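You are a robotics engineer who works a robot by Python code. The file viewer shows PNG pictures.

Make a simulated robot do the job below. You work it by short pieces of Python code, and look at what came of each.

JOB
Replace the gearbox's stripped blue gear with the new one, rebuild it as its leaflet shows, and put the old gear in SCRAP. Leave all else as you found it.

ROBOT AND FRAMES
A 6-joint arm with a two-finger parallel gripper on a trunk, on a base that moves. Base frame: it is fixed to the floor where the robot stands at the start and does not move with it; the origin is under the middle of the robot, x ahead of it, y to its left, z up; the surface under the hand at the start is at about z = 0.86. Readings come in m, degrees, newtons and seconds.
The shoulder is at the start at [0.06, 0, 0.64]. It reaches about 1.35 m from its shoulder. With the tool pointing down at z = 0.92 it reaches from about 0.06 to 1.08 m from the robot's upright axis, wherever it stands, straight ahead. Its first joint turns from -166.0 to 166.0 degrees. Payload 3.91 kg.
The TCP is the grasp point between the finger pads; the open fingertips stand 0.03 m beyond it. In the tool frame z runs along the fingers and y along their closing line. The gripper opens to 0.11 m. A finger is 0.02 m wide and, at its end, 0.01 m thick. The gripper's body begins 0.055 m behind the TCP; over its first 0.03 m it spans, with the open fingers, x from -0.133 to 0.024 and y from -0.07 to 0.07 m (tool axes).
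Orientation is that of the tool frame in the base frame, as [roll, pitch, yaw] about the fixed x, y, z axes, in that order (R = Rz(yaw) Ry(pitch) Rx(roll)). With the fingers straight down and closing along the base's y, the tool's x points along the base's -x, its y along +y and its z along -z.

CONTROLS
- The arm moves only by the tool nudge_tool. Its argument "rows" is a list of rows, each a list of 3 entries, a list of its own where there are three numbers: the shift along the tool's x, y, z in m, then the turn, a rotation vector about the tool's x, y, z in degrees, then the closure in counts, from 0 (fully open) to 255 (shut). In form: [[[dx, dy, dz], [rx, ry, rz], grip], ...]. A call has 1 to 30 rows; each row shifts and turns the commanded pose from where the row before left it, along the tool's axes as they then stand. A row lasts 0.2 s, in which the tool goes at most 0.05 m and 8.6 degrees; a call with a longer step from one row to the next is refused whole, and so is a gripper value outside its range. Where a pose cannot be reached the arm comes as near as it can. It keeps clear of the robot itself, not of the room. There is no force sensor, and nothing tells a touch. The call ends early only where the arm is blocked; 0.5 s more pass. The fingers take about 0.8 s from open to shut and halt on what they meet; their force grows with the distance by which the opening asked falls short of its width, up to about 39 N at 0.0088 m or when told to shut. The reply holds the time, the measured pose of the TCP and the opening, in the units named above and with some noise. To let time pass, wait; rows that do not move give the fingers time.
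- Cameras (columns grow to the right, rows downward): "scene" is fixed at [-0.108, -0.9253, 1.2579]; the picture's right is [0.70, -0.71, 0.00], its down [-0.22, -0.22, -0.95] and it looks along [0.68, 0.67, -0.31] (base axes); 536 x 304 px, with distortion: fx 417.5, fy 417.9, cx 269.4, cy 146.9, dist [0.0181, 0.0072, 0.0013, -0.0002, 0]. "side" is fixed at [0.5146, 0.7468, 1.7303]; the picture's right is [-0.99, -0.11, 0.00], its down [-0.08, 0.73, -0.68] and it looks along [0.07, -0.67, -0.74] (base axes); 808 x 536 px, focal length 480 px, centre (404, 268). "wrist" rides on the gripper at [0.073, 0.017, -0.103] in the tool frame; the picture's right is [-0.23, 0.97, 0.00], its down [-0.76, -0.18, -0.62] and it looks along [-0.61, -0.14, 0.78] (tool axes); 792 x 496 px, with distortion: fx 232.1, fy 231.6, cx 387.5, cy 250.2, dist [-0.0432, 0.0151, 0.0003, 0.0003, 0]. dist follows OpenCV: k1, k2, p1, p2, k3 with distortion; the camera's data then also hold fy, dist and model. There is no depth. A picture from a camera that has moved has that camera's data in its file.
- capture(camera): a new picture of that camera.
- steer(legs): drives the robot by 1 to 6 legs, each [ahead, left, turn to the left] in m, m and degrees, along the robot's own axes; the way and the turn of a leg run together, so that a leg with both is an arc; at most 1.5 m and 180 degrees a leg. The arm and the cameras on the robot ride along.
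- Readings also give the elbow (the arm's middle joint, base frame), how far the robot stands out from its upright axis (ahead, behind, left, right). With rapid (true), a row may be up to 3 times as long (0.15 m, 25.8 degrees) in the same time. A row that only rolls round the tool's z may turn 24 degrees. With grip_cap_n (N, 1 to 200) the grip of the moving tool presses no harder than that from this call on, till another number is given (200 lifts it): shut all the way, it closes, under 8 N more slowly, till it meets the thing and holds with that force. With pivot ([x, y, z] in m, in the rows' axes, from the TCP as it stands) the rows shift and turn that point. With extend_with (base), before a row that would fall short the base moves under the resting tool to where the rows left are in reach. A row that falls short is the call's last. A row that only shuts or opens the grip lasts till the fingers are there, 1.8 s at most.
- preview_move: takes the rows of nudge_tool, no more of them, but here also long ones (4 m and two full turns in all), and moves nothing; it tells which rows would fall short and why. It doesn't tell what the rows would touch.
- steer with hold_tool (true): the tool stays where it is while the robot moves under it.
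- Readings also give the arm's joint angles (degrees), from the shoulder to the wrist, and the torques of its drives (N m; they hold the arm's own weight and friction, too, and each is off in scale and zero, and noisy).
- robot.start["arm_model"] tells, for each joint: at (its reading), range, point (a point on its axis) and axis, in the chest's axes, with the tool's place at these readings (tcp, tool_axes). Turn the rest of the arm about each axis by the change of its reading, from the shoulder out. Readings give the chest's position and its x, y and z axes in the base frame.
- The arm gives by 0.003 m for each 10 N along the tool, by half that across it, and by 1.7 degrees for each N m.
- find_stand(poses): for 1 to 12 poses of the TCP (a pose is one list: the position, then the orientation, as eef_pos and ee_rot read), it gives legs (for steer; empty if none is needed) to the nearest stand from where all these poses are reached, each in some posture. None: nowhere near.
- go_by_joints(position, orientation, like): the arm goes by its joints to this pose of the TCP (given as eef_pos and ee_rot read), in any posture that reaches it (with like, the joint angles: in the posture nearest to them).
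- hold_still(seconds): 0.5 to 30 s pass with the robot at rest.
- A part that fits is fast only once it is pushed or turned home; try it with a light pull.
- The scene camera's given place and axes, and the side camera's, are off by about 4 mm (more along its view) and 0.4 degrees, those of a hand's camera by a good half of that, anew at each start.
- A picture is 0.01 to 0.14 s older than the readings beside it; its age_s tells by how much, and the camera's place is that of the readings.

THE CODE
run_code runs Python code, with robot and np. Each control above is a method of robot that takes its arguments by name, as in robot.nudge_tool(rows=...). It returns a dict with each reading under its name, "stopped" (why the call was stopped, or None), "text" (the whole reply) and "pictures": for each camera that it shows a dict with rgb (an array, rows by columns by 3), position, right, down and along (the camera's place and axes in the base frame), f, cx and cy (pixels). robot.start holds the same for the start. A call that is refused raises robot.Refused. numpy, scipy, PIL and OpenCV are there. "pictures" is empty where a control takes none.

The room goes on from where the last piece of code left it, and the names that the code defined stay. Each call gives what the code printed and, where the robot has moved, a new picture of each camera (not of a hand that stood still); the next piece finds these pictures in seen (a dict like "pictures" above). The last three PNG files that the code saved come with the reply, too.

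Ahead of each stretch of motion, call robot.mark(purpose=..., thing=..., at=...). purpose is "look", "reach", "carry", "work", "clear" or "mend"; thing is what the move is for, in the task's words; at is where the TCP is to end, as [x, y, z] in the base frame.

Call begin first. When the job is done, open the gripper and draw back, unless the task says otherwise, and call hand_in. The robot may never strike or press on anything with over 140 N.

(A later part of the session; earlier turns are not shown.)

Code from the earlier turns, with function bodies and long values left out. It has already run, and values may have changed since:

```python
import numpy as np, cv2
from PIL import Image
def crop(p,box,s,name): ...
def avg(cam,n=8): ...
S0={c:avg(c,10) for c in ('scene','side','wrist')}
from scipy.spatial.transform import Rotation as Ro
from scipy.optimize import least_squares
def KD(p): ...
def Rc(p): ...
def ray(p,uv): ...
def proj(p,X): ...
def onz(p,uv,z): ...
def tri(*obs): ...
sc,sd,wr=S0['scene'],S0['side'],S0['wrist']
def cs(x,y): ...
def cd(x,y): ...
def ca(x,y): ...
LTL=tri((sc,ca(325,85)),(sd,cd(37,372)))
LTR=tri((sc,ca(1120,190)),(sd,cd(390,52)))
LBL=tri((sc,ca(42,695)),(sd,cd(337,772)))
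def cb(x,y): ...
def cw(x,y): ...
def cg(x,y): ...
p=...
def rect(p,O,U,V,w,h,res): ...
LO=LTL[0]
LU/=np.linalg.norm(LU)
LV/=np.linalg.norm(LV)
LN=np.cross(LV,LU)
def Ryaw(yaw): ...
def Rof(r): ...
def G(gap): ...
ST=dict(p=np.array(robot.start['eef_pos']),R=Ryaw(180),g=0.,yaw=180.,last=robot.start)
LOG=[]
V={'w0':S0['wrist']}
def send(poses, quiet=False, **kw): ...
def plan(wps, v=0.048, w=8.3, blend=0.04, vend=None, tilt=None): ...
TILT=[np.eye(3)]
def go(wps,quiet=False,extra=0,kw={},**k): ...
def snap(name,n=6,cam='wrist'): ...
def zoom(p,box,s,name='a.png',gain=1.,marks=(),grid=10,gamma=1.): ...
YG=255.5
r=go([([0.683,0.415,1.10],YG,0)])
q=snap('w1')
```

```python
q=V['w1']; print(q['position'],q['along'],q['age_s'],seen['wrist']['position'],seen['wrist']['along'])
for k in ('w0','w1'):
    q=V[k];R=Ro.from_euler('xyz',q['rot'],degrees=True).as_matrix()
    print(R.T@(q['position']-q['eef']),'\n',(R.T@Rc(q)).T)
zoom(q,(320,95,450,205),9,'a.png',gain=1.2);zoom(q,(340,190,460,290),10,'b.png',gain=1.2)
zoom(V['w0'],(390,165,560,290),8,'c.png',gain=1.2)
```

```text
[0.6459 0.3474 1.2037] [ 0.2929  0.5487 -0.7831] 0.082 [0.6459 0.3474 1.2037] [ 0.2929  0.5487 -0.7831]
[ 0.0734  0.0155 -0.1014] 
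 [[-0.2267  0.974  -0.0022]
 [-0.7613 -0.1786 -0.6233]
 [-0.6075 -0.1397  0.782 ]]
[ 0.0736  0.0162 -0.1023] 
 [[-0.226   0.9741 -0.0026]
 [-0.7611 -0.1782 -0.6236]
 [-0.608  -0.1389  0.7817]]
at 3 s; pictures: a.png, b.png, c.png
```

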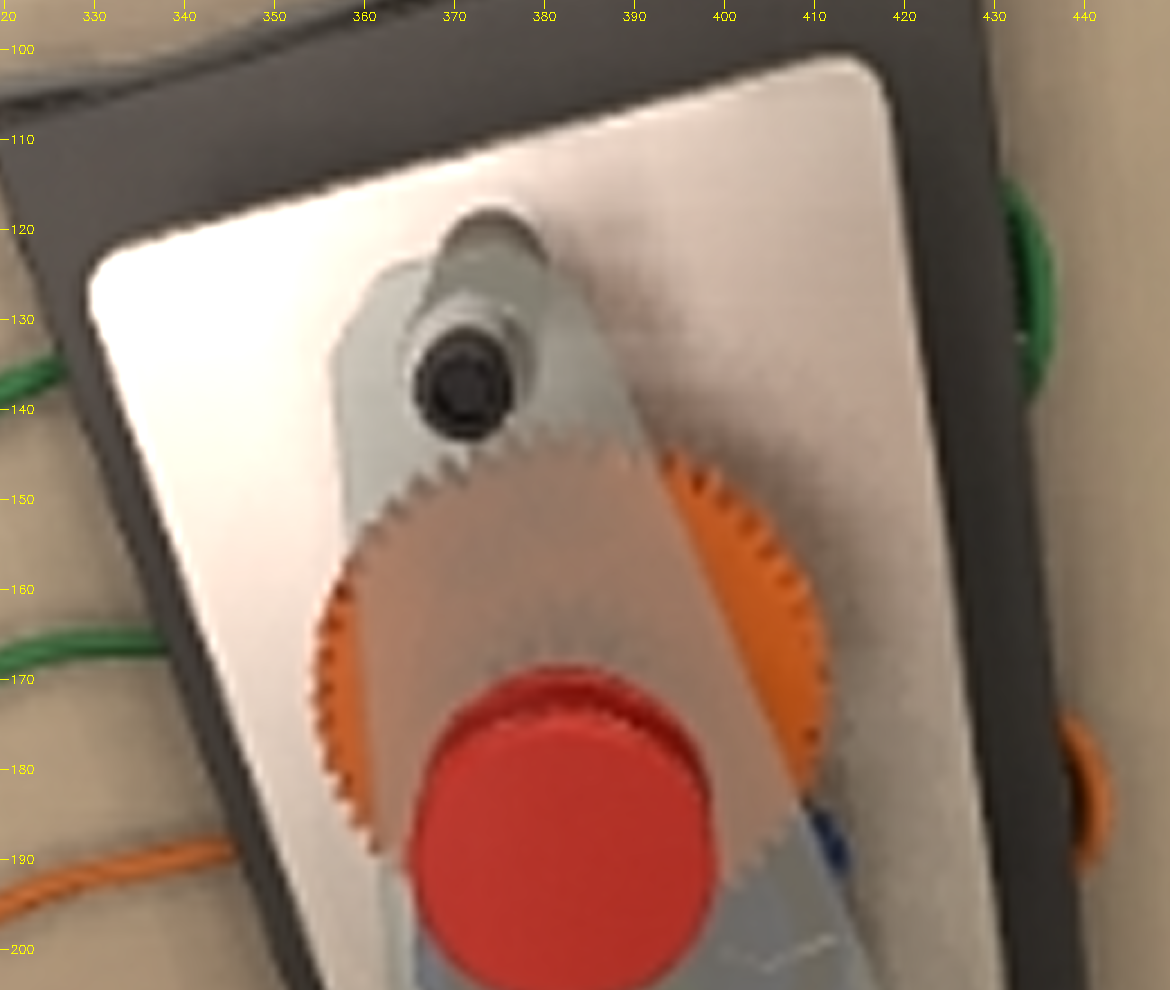

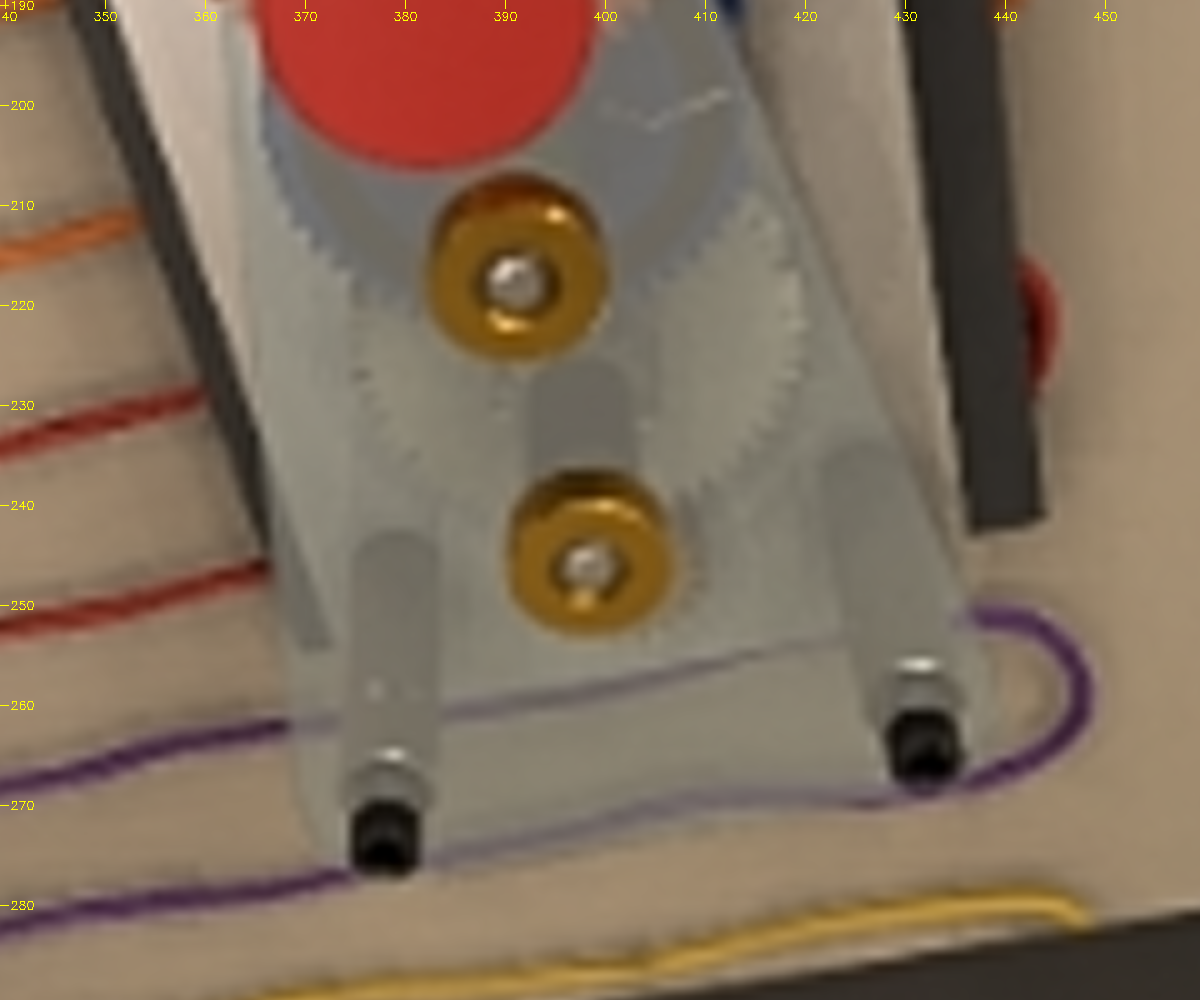

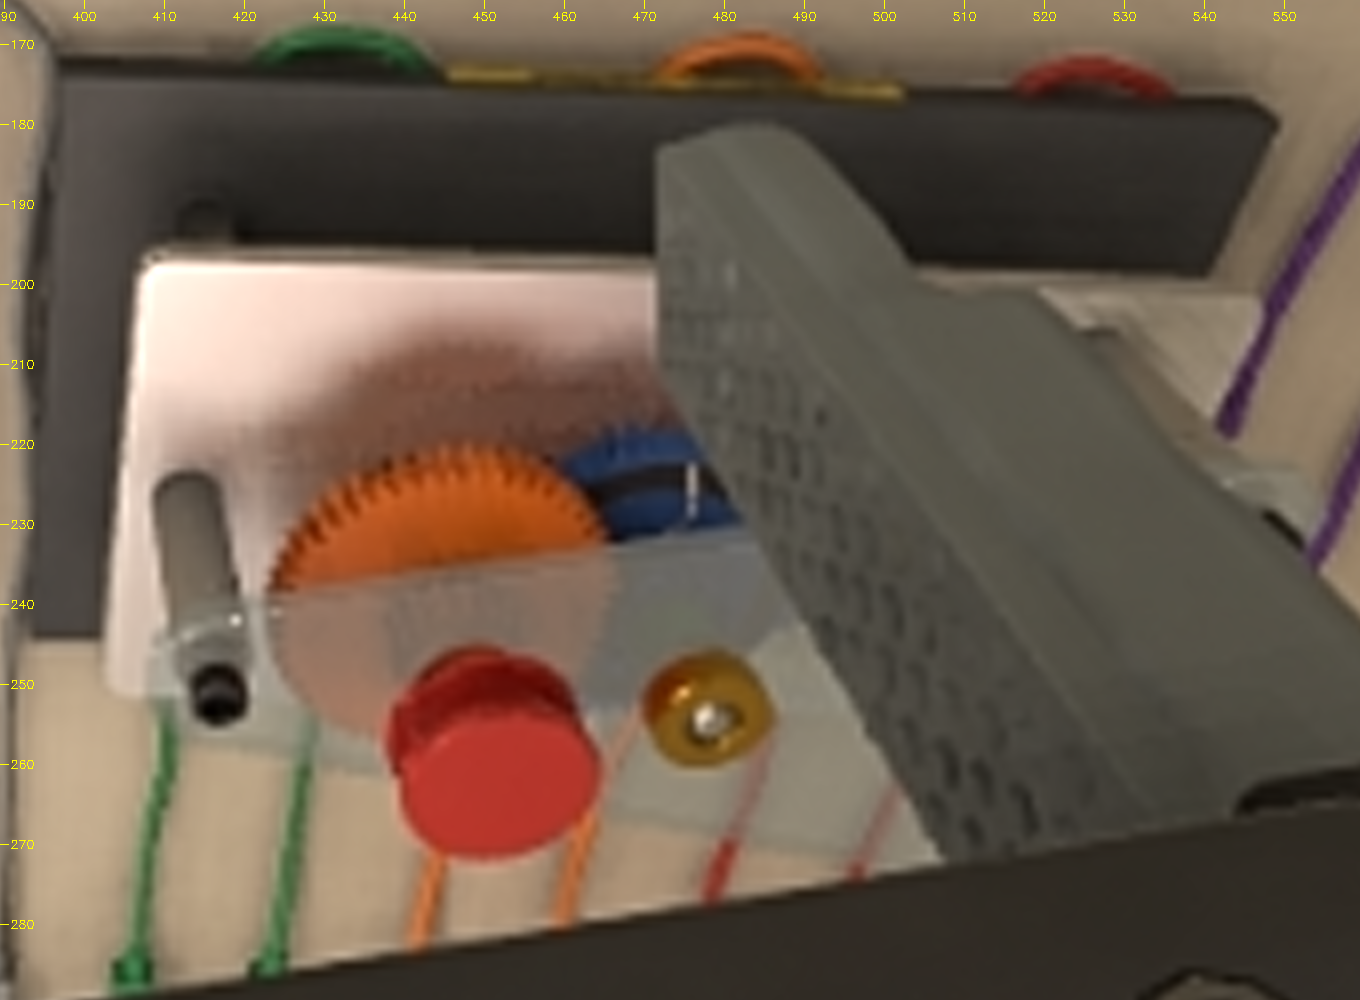

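```python
print(robot.preview_move(rows=[[[0,0,0.01],[0,0,0],0]]))
for i in range(3):
    r=robot.hold_still(seconds=0.5); p=robot.capture(camera='wrist')['pictures']['wrist']
    print(r['t'],r['eef_pos'],r['ee_rot'],r['joint angles'],r['joint torques'],r['finger_gap'],p['position'],p['right'],p['along'],r['chest position'],r['robot x, y, heading'])
```

```text
{'stopped': None, 'text': 'every row is in reach', 'every row is in reach': '', 'pictures': {}}
4.0 [0.6809, 0.414, 1.101] [-179.7, -0.2, -104.8] [-33.7, 15.5, 0.0, 67.7, -0.3, 96.6, -41.5] [1.25, -37.22, -0.17, -28.01, 0.03, -0.32, 0.34] 0.1099 [0.6461 0.3475 1.2034] [-0.884   0.4674 -0.003 ] [ 0.2926  0.5484 -0.7834] [0.0625, 0.0016, 0.6395] [-0.0043, -0.0038, 0.1]
4.5 [0.6809, 0.414, 1.101] [-179.7, -0.2, -104.8] [-33.7, 15.5, 0.0, 67.7, -0.3, 96.6, -41.5] [1.54, -36.32, 0.29, -28.45, -0.11, -0.3, 0.29] 0.1099 [0.6461 0.3476 1.2034] [-0.884   0.4674 -0.003 ] [ 0.2926  0.5483 -0.7834] [0.0625, 0.0016, 0.6395] [-0.0043, -0.0038, 0.1]
5.0 [0.6809, 0.414, 1.101] [-179.7, -0.2, -104.8] [-33.7, 15.5, 0.0, 67.7, -0.3, 96.6, -41.5] [1.61, -36.92, -0.49, -27.78, -0.02, -0.33, 0.32] 0.1099 [0.6461 0.3475 1.2034] [-0.884   0.4675 -0.003 ] [ 0.2926  0.5483 -0.7834] [0.0625, 0.0016, 0.6395] [-0.0043, -0.0038, 0.1]
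at 5 s; pictures: scene, wrist, side
```

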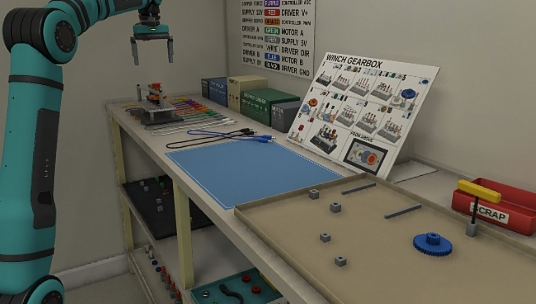

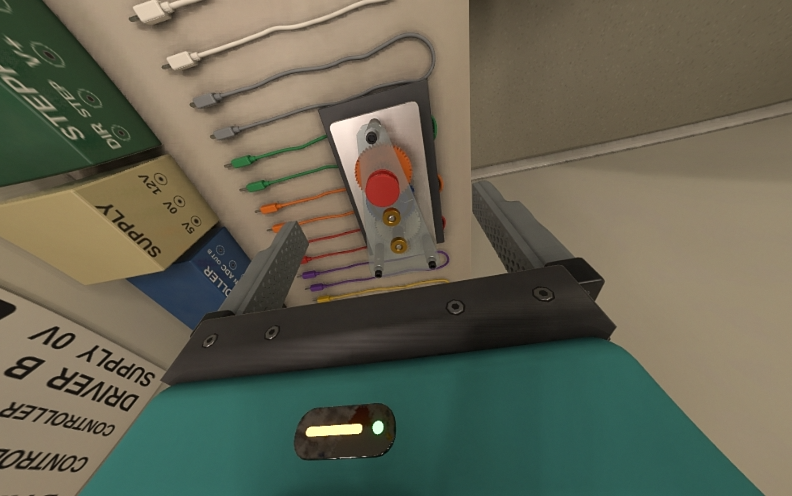

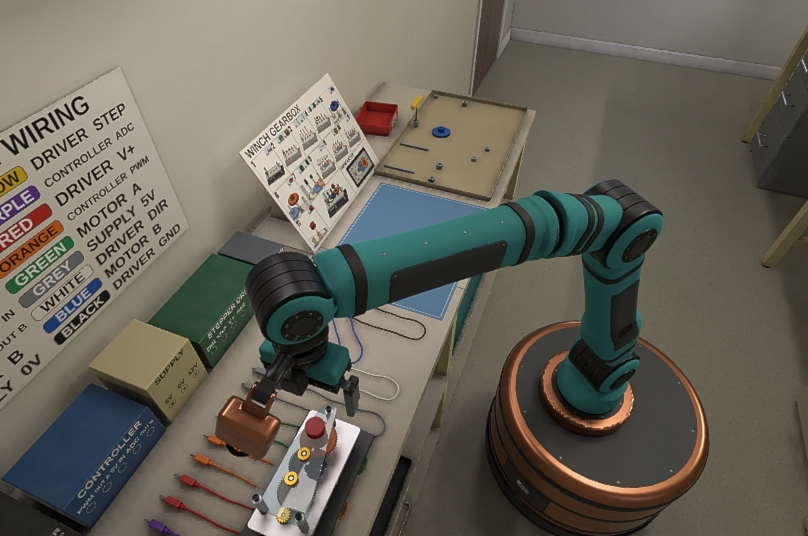

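```python
from scipy.ndimage import map_coordinates, gaussian_filter1d
w0,w1=V['w0'],V['w1']
for n,a,b in [('shaft2',(477.9,254.3),(391.0,217.8)),('drum',(451.9,263.2),(382.1,190.0)),('scrC',(416.7,252.3),(371.2,138.2))]:
    print(n,tri((w0,a),(w1,b)))
def circ(c,r,a=None):
    if a is None: a=np.linspace(0,2*np.pi,60,endpoint=False)
    return np.array(c)+r*np.c_[np.cos(a),np.sin(a),0*a]
def ortho(p,c,half,res,z=None,yaw=0):
    # top view, picture right = -y' , up = +x' (x' at yaw)
    n=int(2*half/res);t=(np.arange(n)+.5)*res-half
    ex=np.array([np.cos(np.radians(yaw)),np.sin(np.radians(yaw)),0]);ey=np.array([-ex[1],ex[0],0])
    X=np.array(c,float)-t[None,:,None]*ey-t[:,None,None]*ex
    uv=proj(p,X.reshape(-1,3)).reshape(n,n,2).astype(np.float32)
    return cv2.remap(p.get('f32',p['rgb']).astype(np.float32),uv[...,0],uv[...,1],cv2.INTER_CUBIC)
a=ortho(w0,[0.7,0.3,0.862],0.25,0.0006);b=ortho(w1,[0.7,0.3,0.862],0.25,0.0006)
Image.fromarray(np.clip(np.hstack([a,b]),0,255).astype(np.uint8)).save('a.png')
Image.fromarray(np.clip(np.dstack([a.mean(2),b.mean(2),b.mean(2)])*1.3,0,255).astype(np.uint8)).save('b.png')
```

```text
shaft2 (array([0.7033, 0.462 , 0.9815]), [0.0023, 0.0023])
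drum (array([0.6923, 0.4225, 1.0009]), [0.0014, 0.0014])
scrC (array([0.6818, 0.3815, 0.9798]), [0.0024, 0.0024])
at 5 s; pictures: a.png, b.png
```

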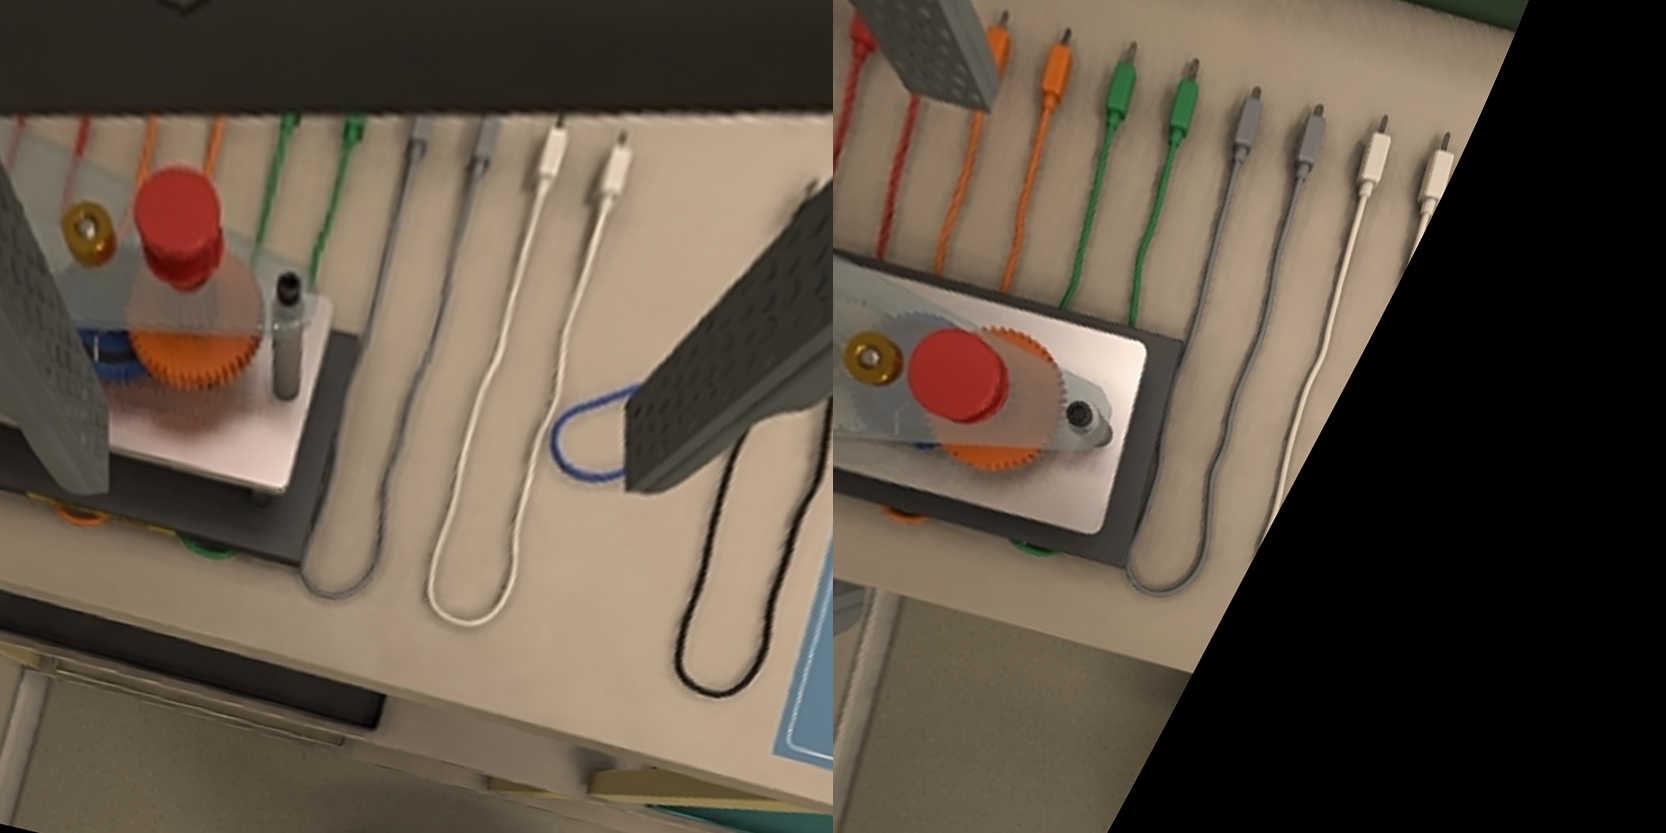

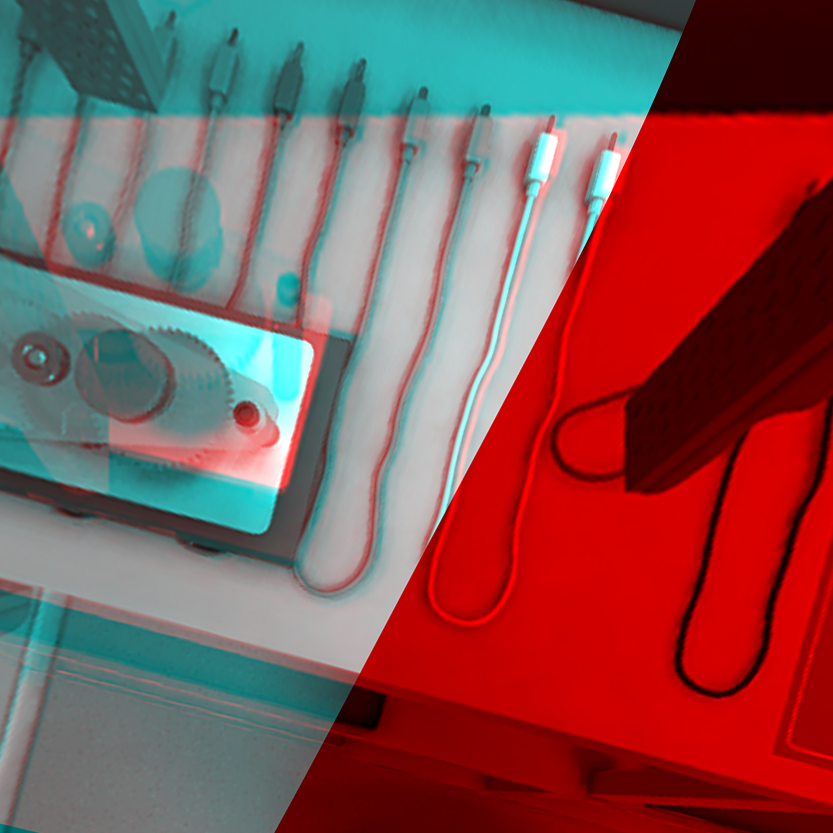

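```python
q=V['w1'];R=Ro.from_euler('xyz',q['rot'],degrees=True).as_matrix()
M_R=R.T@Rc(q); M_t=np.array([0.073,0.017,-0.103])
def toolcam(q,M_R=M_R,M_t=M_t):
    t=dict(q);t['position']=M_t;t['right'],t['down'],t['along']=M_R.T;return t
tc=toolcam(q)
pts=[[sx*0.01,sy*0.055,z] for sx in(-1,1) for sy in(-1,1) for z in(0.03,)]
print(proj(tc,pts))
ln=np.array([[sx*0.01,sy*0.055,z] for sx in(-1,1) for sy in(-1,1) for z in np.linspace(0.03,-0.04,15)])
zoom(q,(215,205,325,320),9,'a.png',gain=1.6,marks=[proj(tc,pts),proj(tc,ln)])
zoom(q,(460,170,600,285),9,'b.png',gain=1.6,marks=[proj(tc,pts),proj(tc,ln)])
```

```text
[[314.8108 240.4768]
 [473.1755 209.2712]
 [302.351  216.732 ]
 [472.9751 180.2468]]
at 5 s; pictures: a.png, b.png
```

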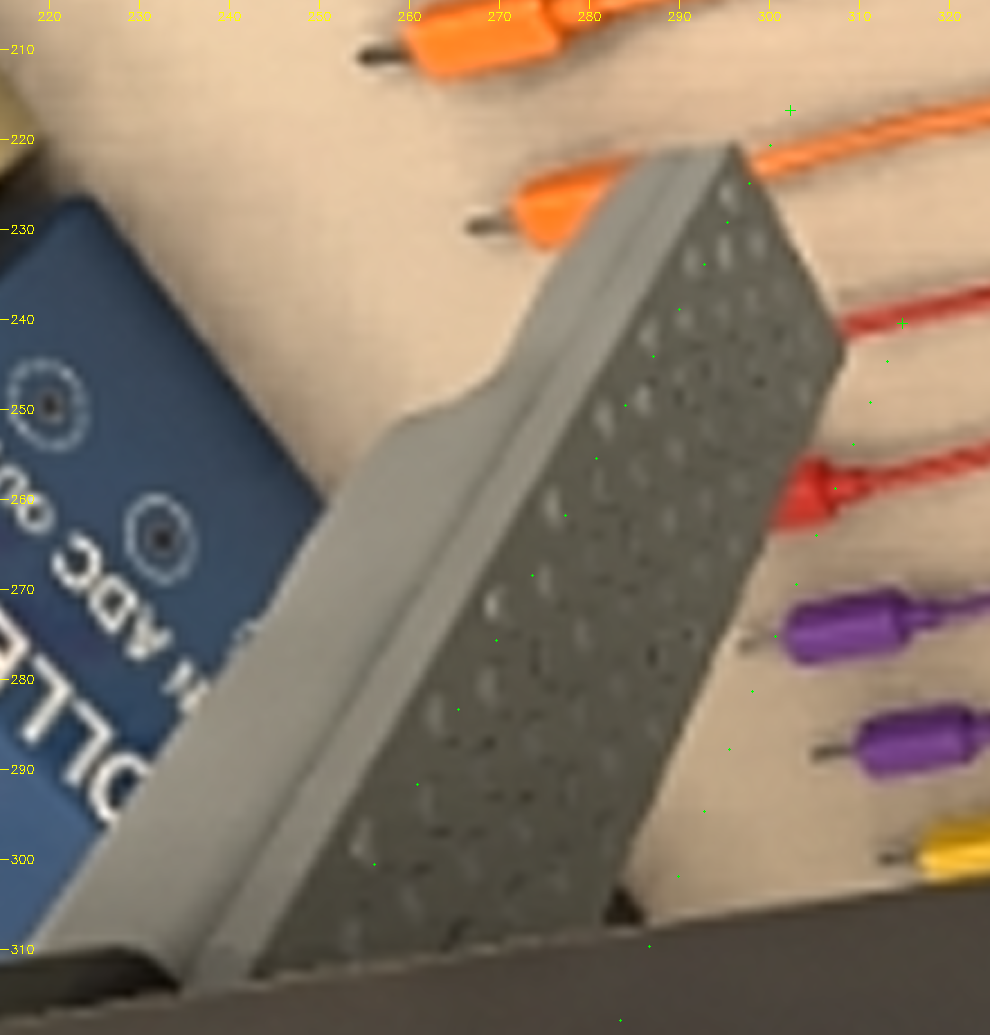

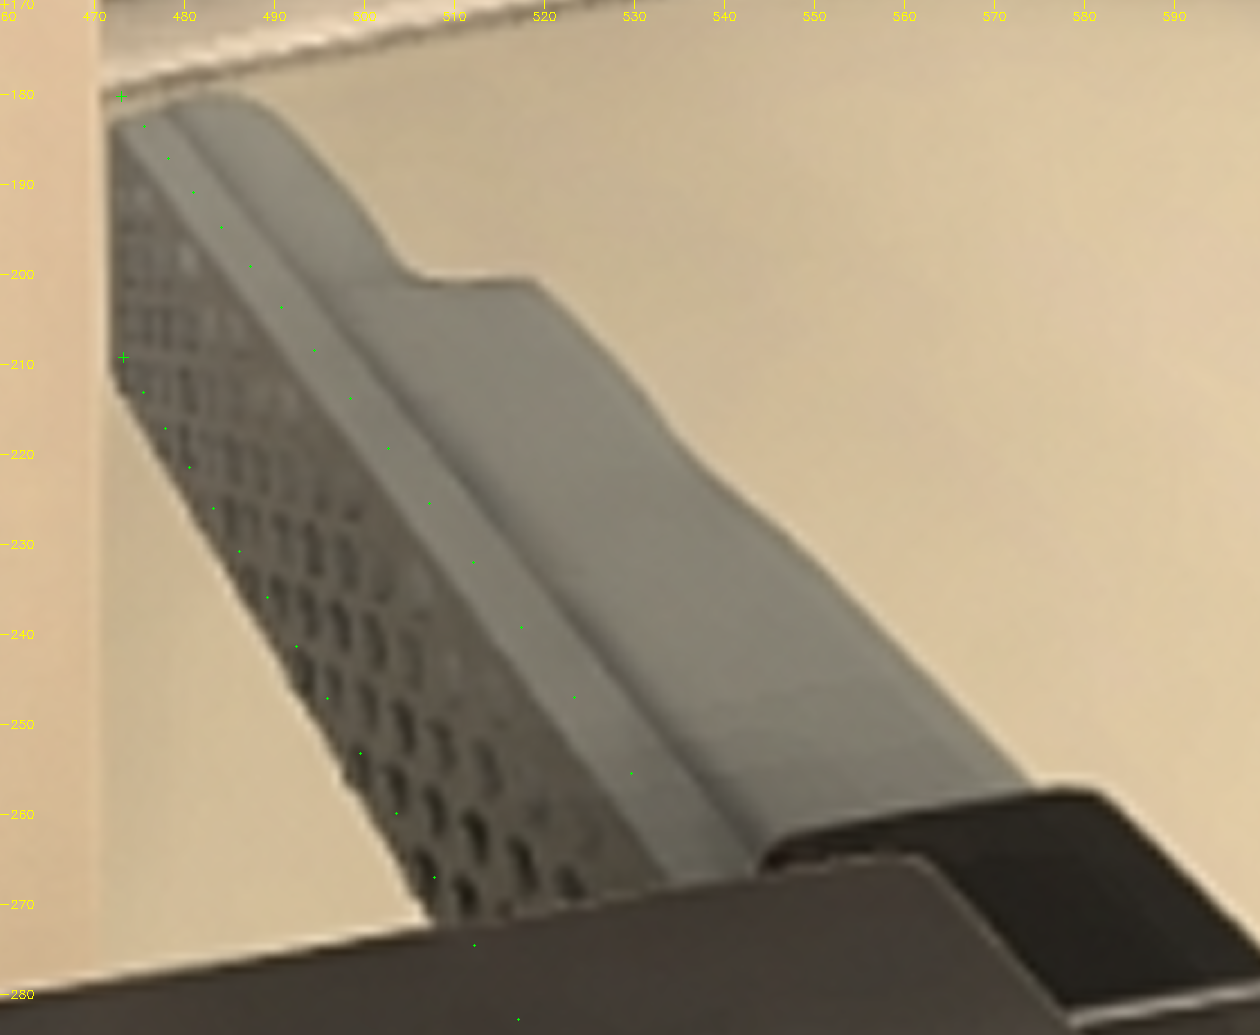

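```python
def edges(p,uv,nrm,L=2.5,sig=0.6,ch=None,sign=0):
    src=p.get('f32',p['rgb']).astype(np.float32)
    t=np.arange(-L-2,L+2.01,0.1)
    Q=uv[:,None,:]+t[None,:,None]*nrm[:,None,:]
    prof=cv2.remap(src,Q[...,0].astype(np.float32),Q[...,1].astype(np.float32),cv2.INTER_CUBIC)
    if ch is not None: prof=(prof@np.array(ch,float))[...,None]
    d=gaussian_filter1d(prof,sig*10,axis=1,order=1)*10
    g=np.linalg.norm(d,axis=2) if not sign else sign*d.sum(2)
    g[:,np.abs(t)>L]=0
    i=g.argmax(1); s=g.max(1); ok=np.abs(t[i])<L-0.15
    return uv+t[i][:,None]*nrm,s*ok
def curve_obs(p,f,s,**k):
    uv=proj(p,f(s));u2=proj(p,f(s+1e-4));tg=u2-uv;tg/=np.linalg.norm(tg,axis=1)[:,None];n=np.c_[tg[:,1],-tg[:,0]]
    e,st=edges(p,uv,n,**k);return e,n,st
MR0=M_R.copy();Mt0=M_t.copy()
def mount(x): return Ro.from_rotvec(x[:3]).as_matrix()@MR0, Mt0+x[3:6]
def flines(gap,wd,zt):
    L=[]
    for sy in(-1,1):
        for sx in(-1,1):
            zend={(-1,1):-0.022,(-1,-1):-0.010,(1,1):-0.018,(1,-1):-0.005}[(sy,sx)]
            L.append((np.array([sx*wd,sy*gap/2,zt-0.002]),np.array([sx*wd,sy*gap/2,zend])))
        L.append((np.array([-wd*.8,sy*gap/2,zt]),np.array([wd*.8,sy*gap/2,zt])))
    return L
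obs=np.array([[308.6,244.0],[471.7,211.7],[296.0,220.3],[471.6,183.0]])
def f0(x):
    t=toolcam(w1,*mount(x));pts=[[sx*0.01,sy*0.055,0.03] for sx in(-1,1) for sy in(-1,1)]
    return np.r_[(proj(t,pts)-obs).ravel()/0.4,x[:3]/0.004,x[3:6]/0.003]
x=least_squares(f0,np.zeros(6),x_scale=1e-3).x;print(x,f0(x))
x=np.r_[x,0.01,0.03]
ss=np.linspace(0,1,25)
for it in range(3):
    t=toolcam(w1,*mount(x));FO=[]
    for a,b in flines(0.11,x[6],x[7]):
        FO.append(curve_obs(t,lambda s:a+s[:,None]*(b-a),ss,L=2.))
    def ff(x):
        t=toolcam(w1,*mount(x));r=[]
        for (a,b),(e,n,st) in zip(flines(0.11,x[6],x[7]),FO):
            r.append(((proj(t,a+ss[:,None]*(b-a))-e)*n).sum(1)*(st>3))
        return np.concatenate(r)
    so=least_squares(lambda x:np.r_[ff(x)/0.4,x[:3]/0.004,x[3:6]/0.003,(x[7]-0.03)/0.001],x,x_scale=1e-3,loss='soft_l1');x=so.x
    print(np.degrees(x[:3]),x[3:]*1000,np.round([np.mean(c) for c in ff(x).reshape(-1,25)],2),np.round([np.std(c) for c in ff(x).reshape(-1,25)],2))
print(np.sqrt(np.diag(np.linalg.inv(so.jac.T@so.jac)))*1000)
XF=x.copy()
E=np.vstack([e for e,n,s in FO])
zoom(w1,(215,205,325,320),9,'a.png',gain=1.6,marks=[E]);zoom(w1,(460,170,600,285),9,'b.png',gain=1.6,marks=[E])
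```

```text
[-0.0018 -0.0006 -0.0006 -0.0011  0.0021  0.0052] [ 1.1745  0.439   0.0357  1.4411 -0.5359 -0.7121 -0.4714 -1.1216 -0.4543 -0.1409 -0.1445 -0.3808  0.6944  1.7287]
[-0.1956  0.1782 -0.098 ] [-1.7991  1.6732  4.1465  9.6508 29.7283] [ 0.03 -0.05 -0.01  0.06 -0.02 -0.01] [0.1  0.07 0.12 0.11 0.33 0.05]
[-0.1923  0.202  -0.0783] [-1.8425  1.7132  4.1115  9.6694 29.7215] [-0.01 -0.04 -0.01  0.04 -0.01 -0.01] [0.33 0.1  0.13 0.09 0.32 0.05]
[-0.1861  0.2033 -0.0671] [-1.8538  1.7429  4.1114  9.6604 29.7207] [-0.02 -0.03 -0.01  0.04 -0.   -0.01] [0.34 0.11 0.13 0.1  0.32 0.04]
[1.5214 2.5853 1.9347 0.2783 0.3491 1.0654 0.0406 1.0447]
at 5 s; pictures: a.png, b.png
```

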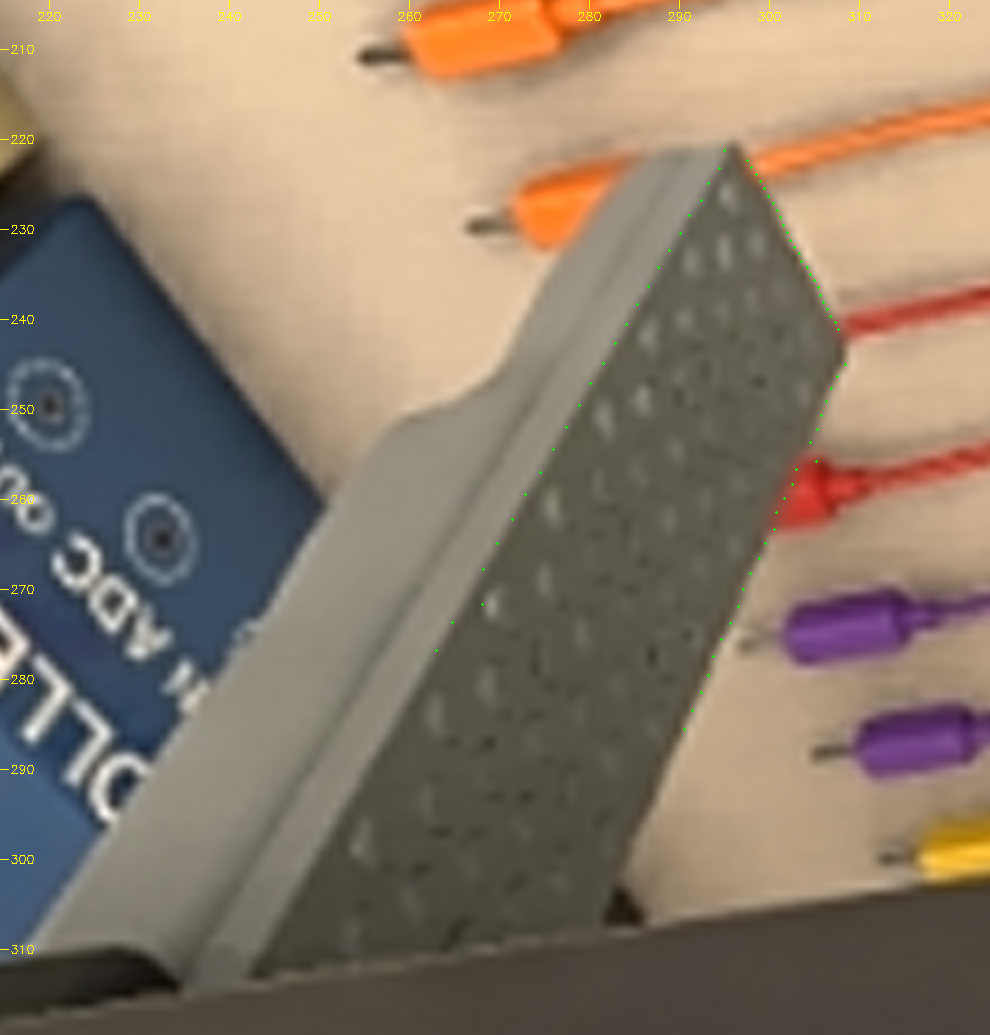

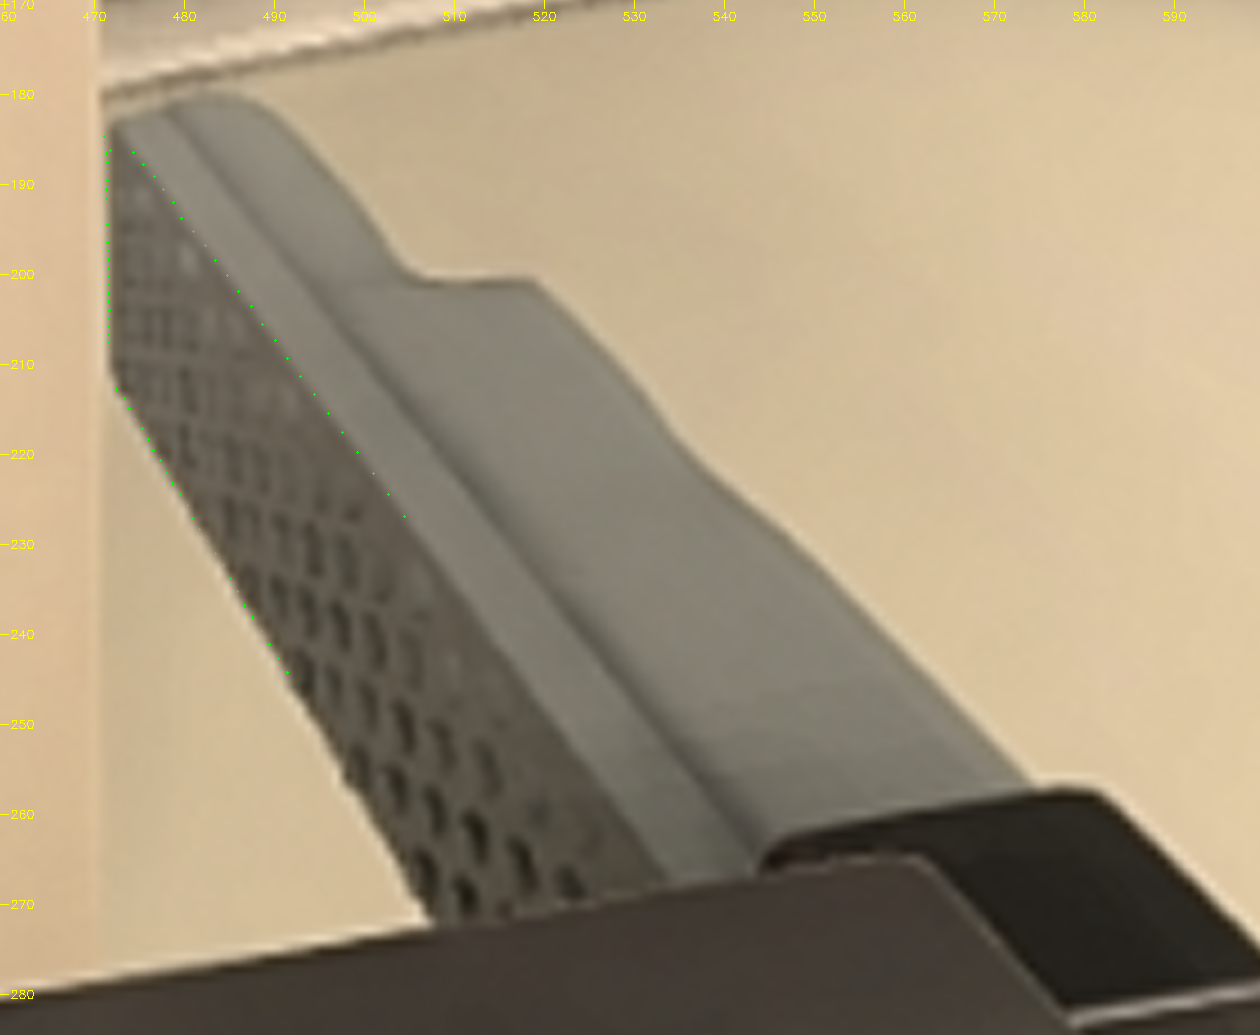

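```python
def toolpose(q,mode='cam'):
    R=Rc(q)@MR0.T
    if mode=='cam': return q['position']-R@Mt0,R
    return q['eef'],R
def cal(q,x=None,mode='cam'):
    if x is None: x=XF
    p,R=toolpose(q,mode);mr,mt=mount(x);t=dict(q);t['position']=p+R@mt;t['right'],t['down'],t['along']=(R@mr).T;return t
for mode in('cam','eef'):
    a0,a1=cal(w0,mode=mode),cal(w1,mode=mode)
    for n,a,b in [('shaft2',(477.9,254.3),(391.0,217.8)),('drum',(451.9,263.2),(382.1,190.0)),('scrC',(416.7,252.3),(371.2,138.2))]:
        print(mode,n,tri((a0,a),(a1,b)))
    a=ortho(a0,[0.7,0.35,0.862],0.2,0.0005);b=ortho(a1,[0.7,0.35,0.862],0.2,0.0005)
    Image.fromarray(np.clip(np.dstack([a.mean(2),b.mean(2),b.mean(2)])*1.3,0,255).astype(np.uint8)).save(mode+'.png')
```

```text
cam shaft2 (array([0.7006, 0.4629, 0.9801]), [0.0015, 0.0015])
cam drum (array([0.6898, 0.424 , 0.9994]), [0.0006, 0.0006])
cam scrC (array([0.6795, 0.3835, 0.9786]), [0.0015, 0.0015])
eef shaft2 (array([0.6998, 0.4635, 0.9826]), [0.0007, 0.0007])
eef drum (array([0.689 , 0.4247, 1.0019]), [0.0001, 0.0001])
eef scrC (array([0.6787, 0.3845, 0.9815]), [0.0009, 0.0009])
at 5 s; pictures: cam.png, eef.png
```

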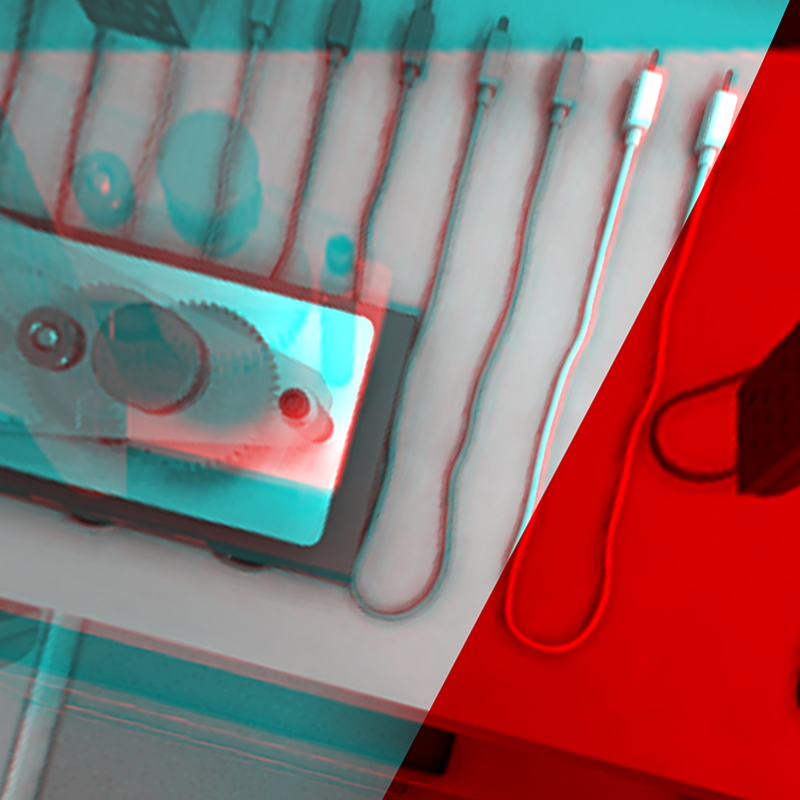

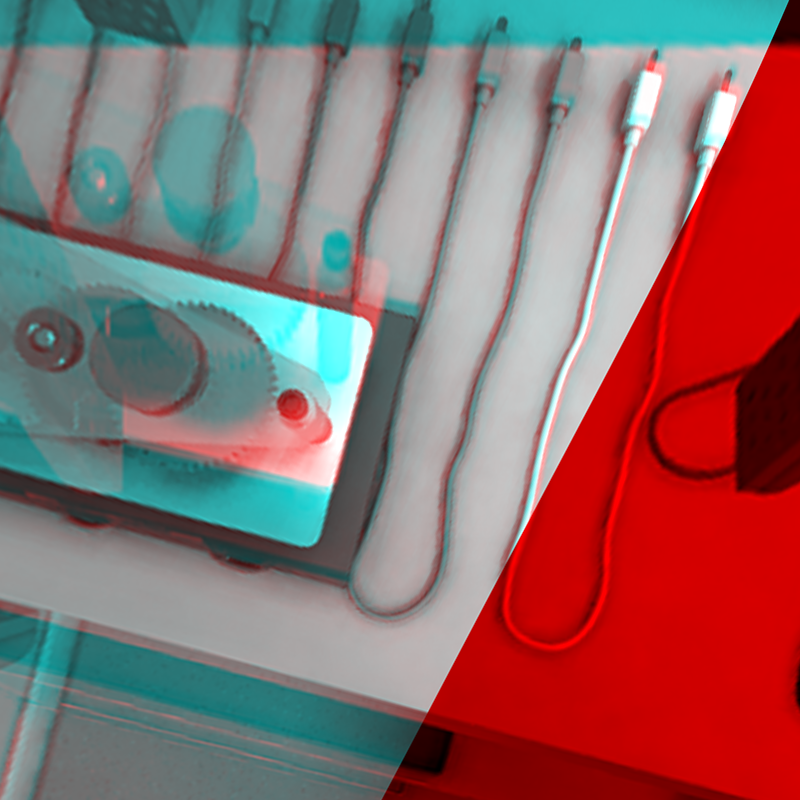

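```python
OFF=np.zeros(3)
def yawof(R,near): 
    y=np.degrees(np.arctan2(R[1,0],R[0,0]));return y+360*np.round((near-y)/360)
def meas():
    q=robot.capture(camera='wrist')['pictures']['wrist'];p,R=toolpose(q)
    return np.array(ST['last']['eef_pos']),R,p
def sync(rot=True):
    global OFF
    e,R,pc=meas();OFF=ST['p']-e
    if rot: TILT[0]=ST['R']@R.T
_plan=plan
def go(wps,quiet=False,extra=0,kw={},**k):
    keep=ST['p'];ST['p']=keep-OFF;ST['yaw']=yawof(TILT[0].T@ST['R'],ST['yaw'])
    try: o=plan(wps,**k)
    finally: ST['p']=keep
    o+= [o[-1]]*extra
    nch=int(np.ceil(len(o)/30)); m=int(np.ceil(len(o)/nch))
    for i in range(0,len(o),m):
        ch=o[i:i+m]
        r=send([(p+OFF,TILT[0]@Ryaw(y),g) for p,y,g in ch],quiet=True,**kw); ST['yaw']=ch[-1][1]
        if r['stopped']: break
    ST['want']=ch[-1][0]
    e,R,pc=meas();LOG[-1].update(Rm=R,pc=pc)
    if not quiet: print('n',len(o),'t',r['t'],'pos',e,'miss',np.round((e-ST['want'])*1e3,1),'rotmiss',np.round(Ro.from_matrix(R@Ryaw(ST['yaw']).T).as_rotvec(degrees=True),2),'cam-eef',np.round((pc-e)*1e3,1),'raw',np.round((e-ST['p'])*1e3,1),'gap',r['finger_gap'],'j7',r['joint angles'][6],'tq',r['joint torques'])
    return r
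ST['last']=r
w1b=snap('w1b')
sync()
r=go([([0.689,0.4247,1.042],YG,G(0.06))],v=0.025)
w2=snap('w2')
zoom(w2,(300,110,480,300),6,'a.png',gain=1.2)
```

```text
n 4 t 6.2 pos [0.688  0.4233 1.0417] miss [-1.  -1.4 -0.3] rotmiss [0.25 0.04 0.39] cam-eef [ 1.3  0.7 -0.7] raw [-3.1 -2.4  0.7] gap 0.0595 j7 -42.1 tq [1.32, -38.12, -0.52, -28.53, 0.06, -0.32, 0.29]
at 6 s; pictures: scene, wrist, side, a.png
```

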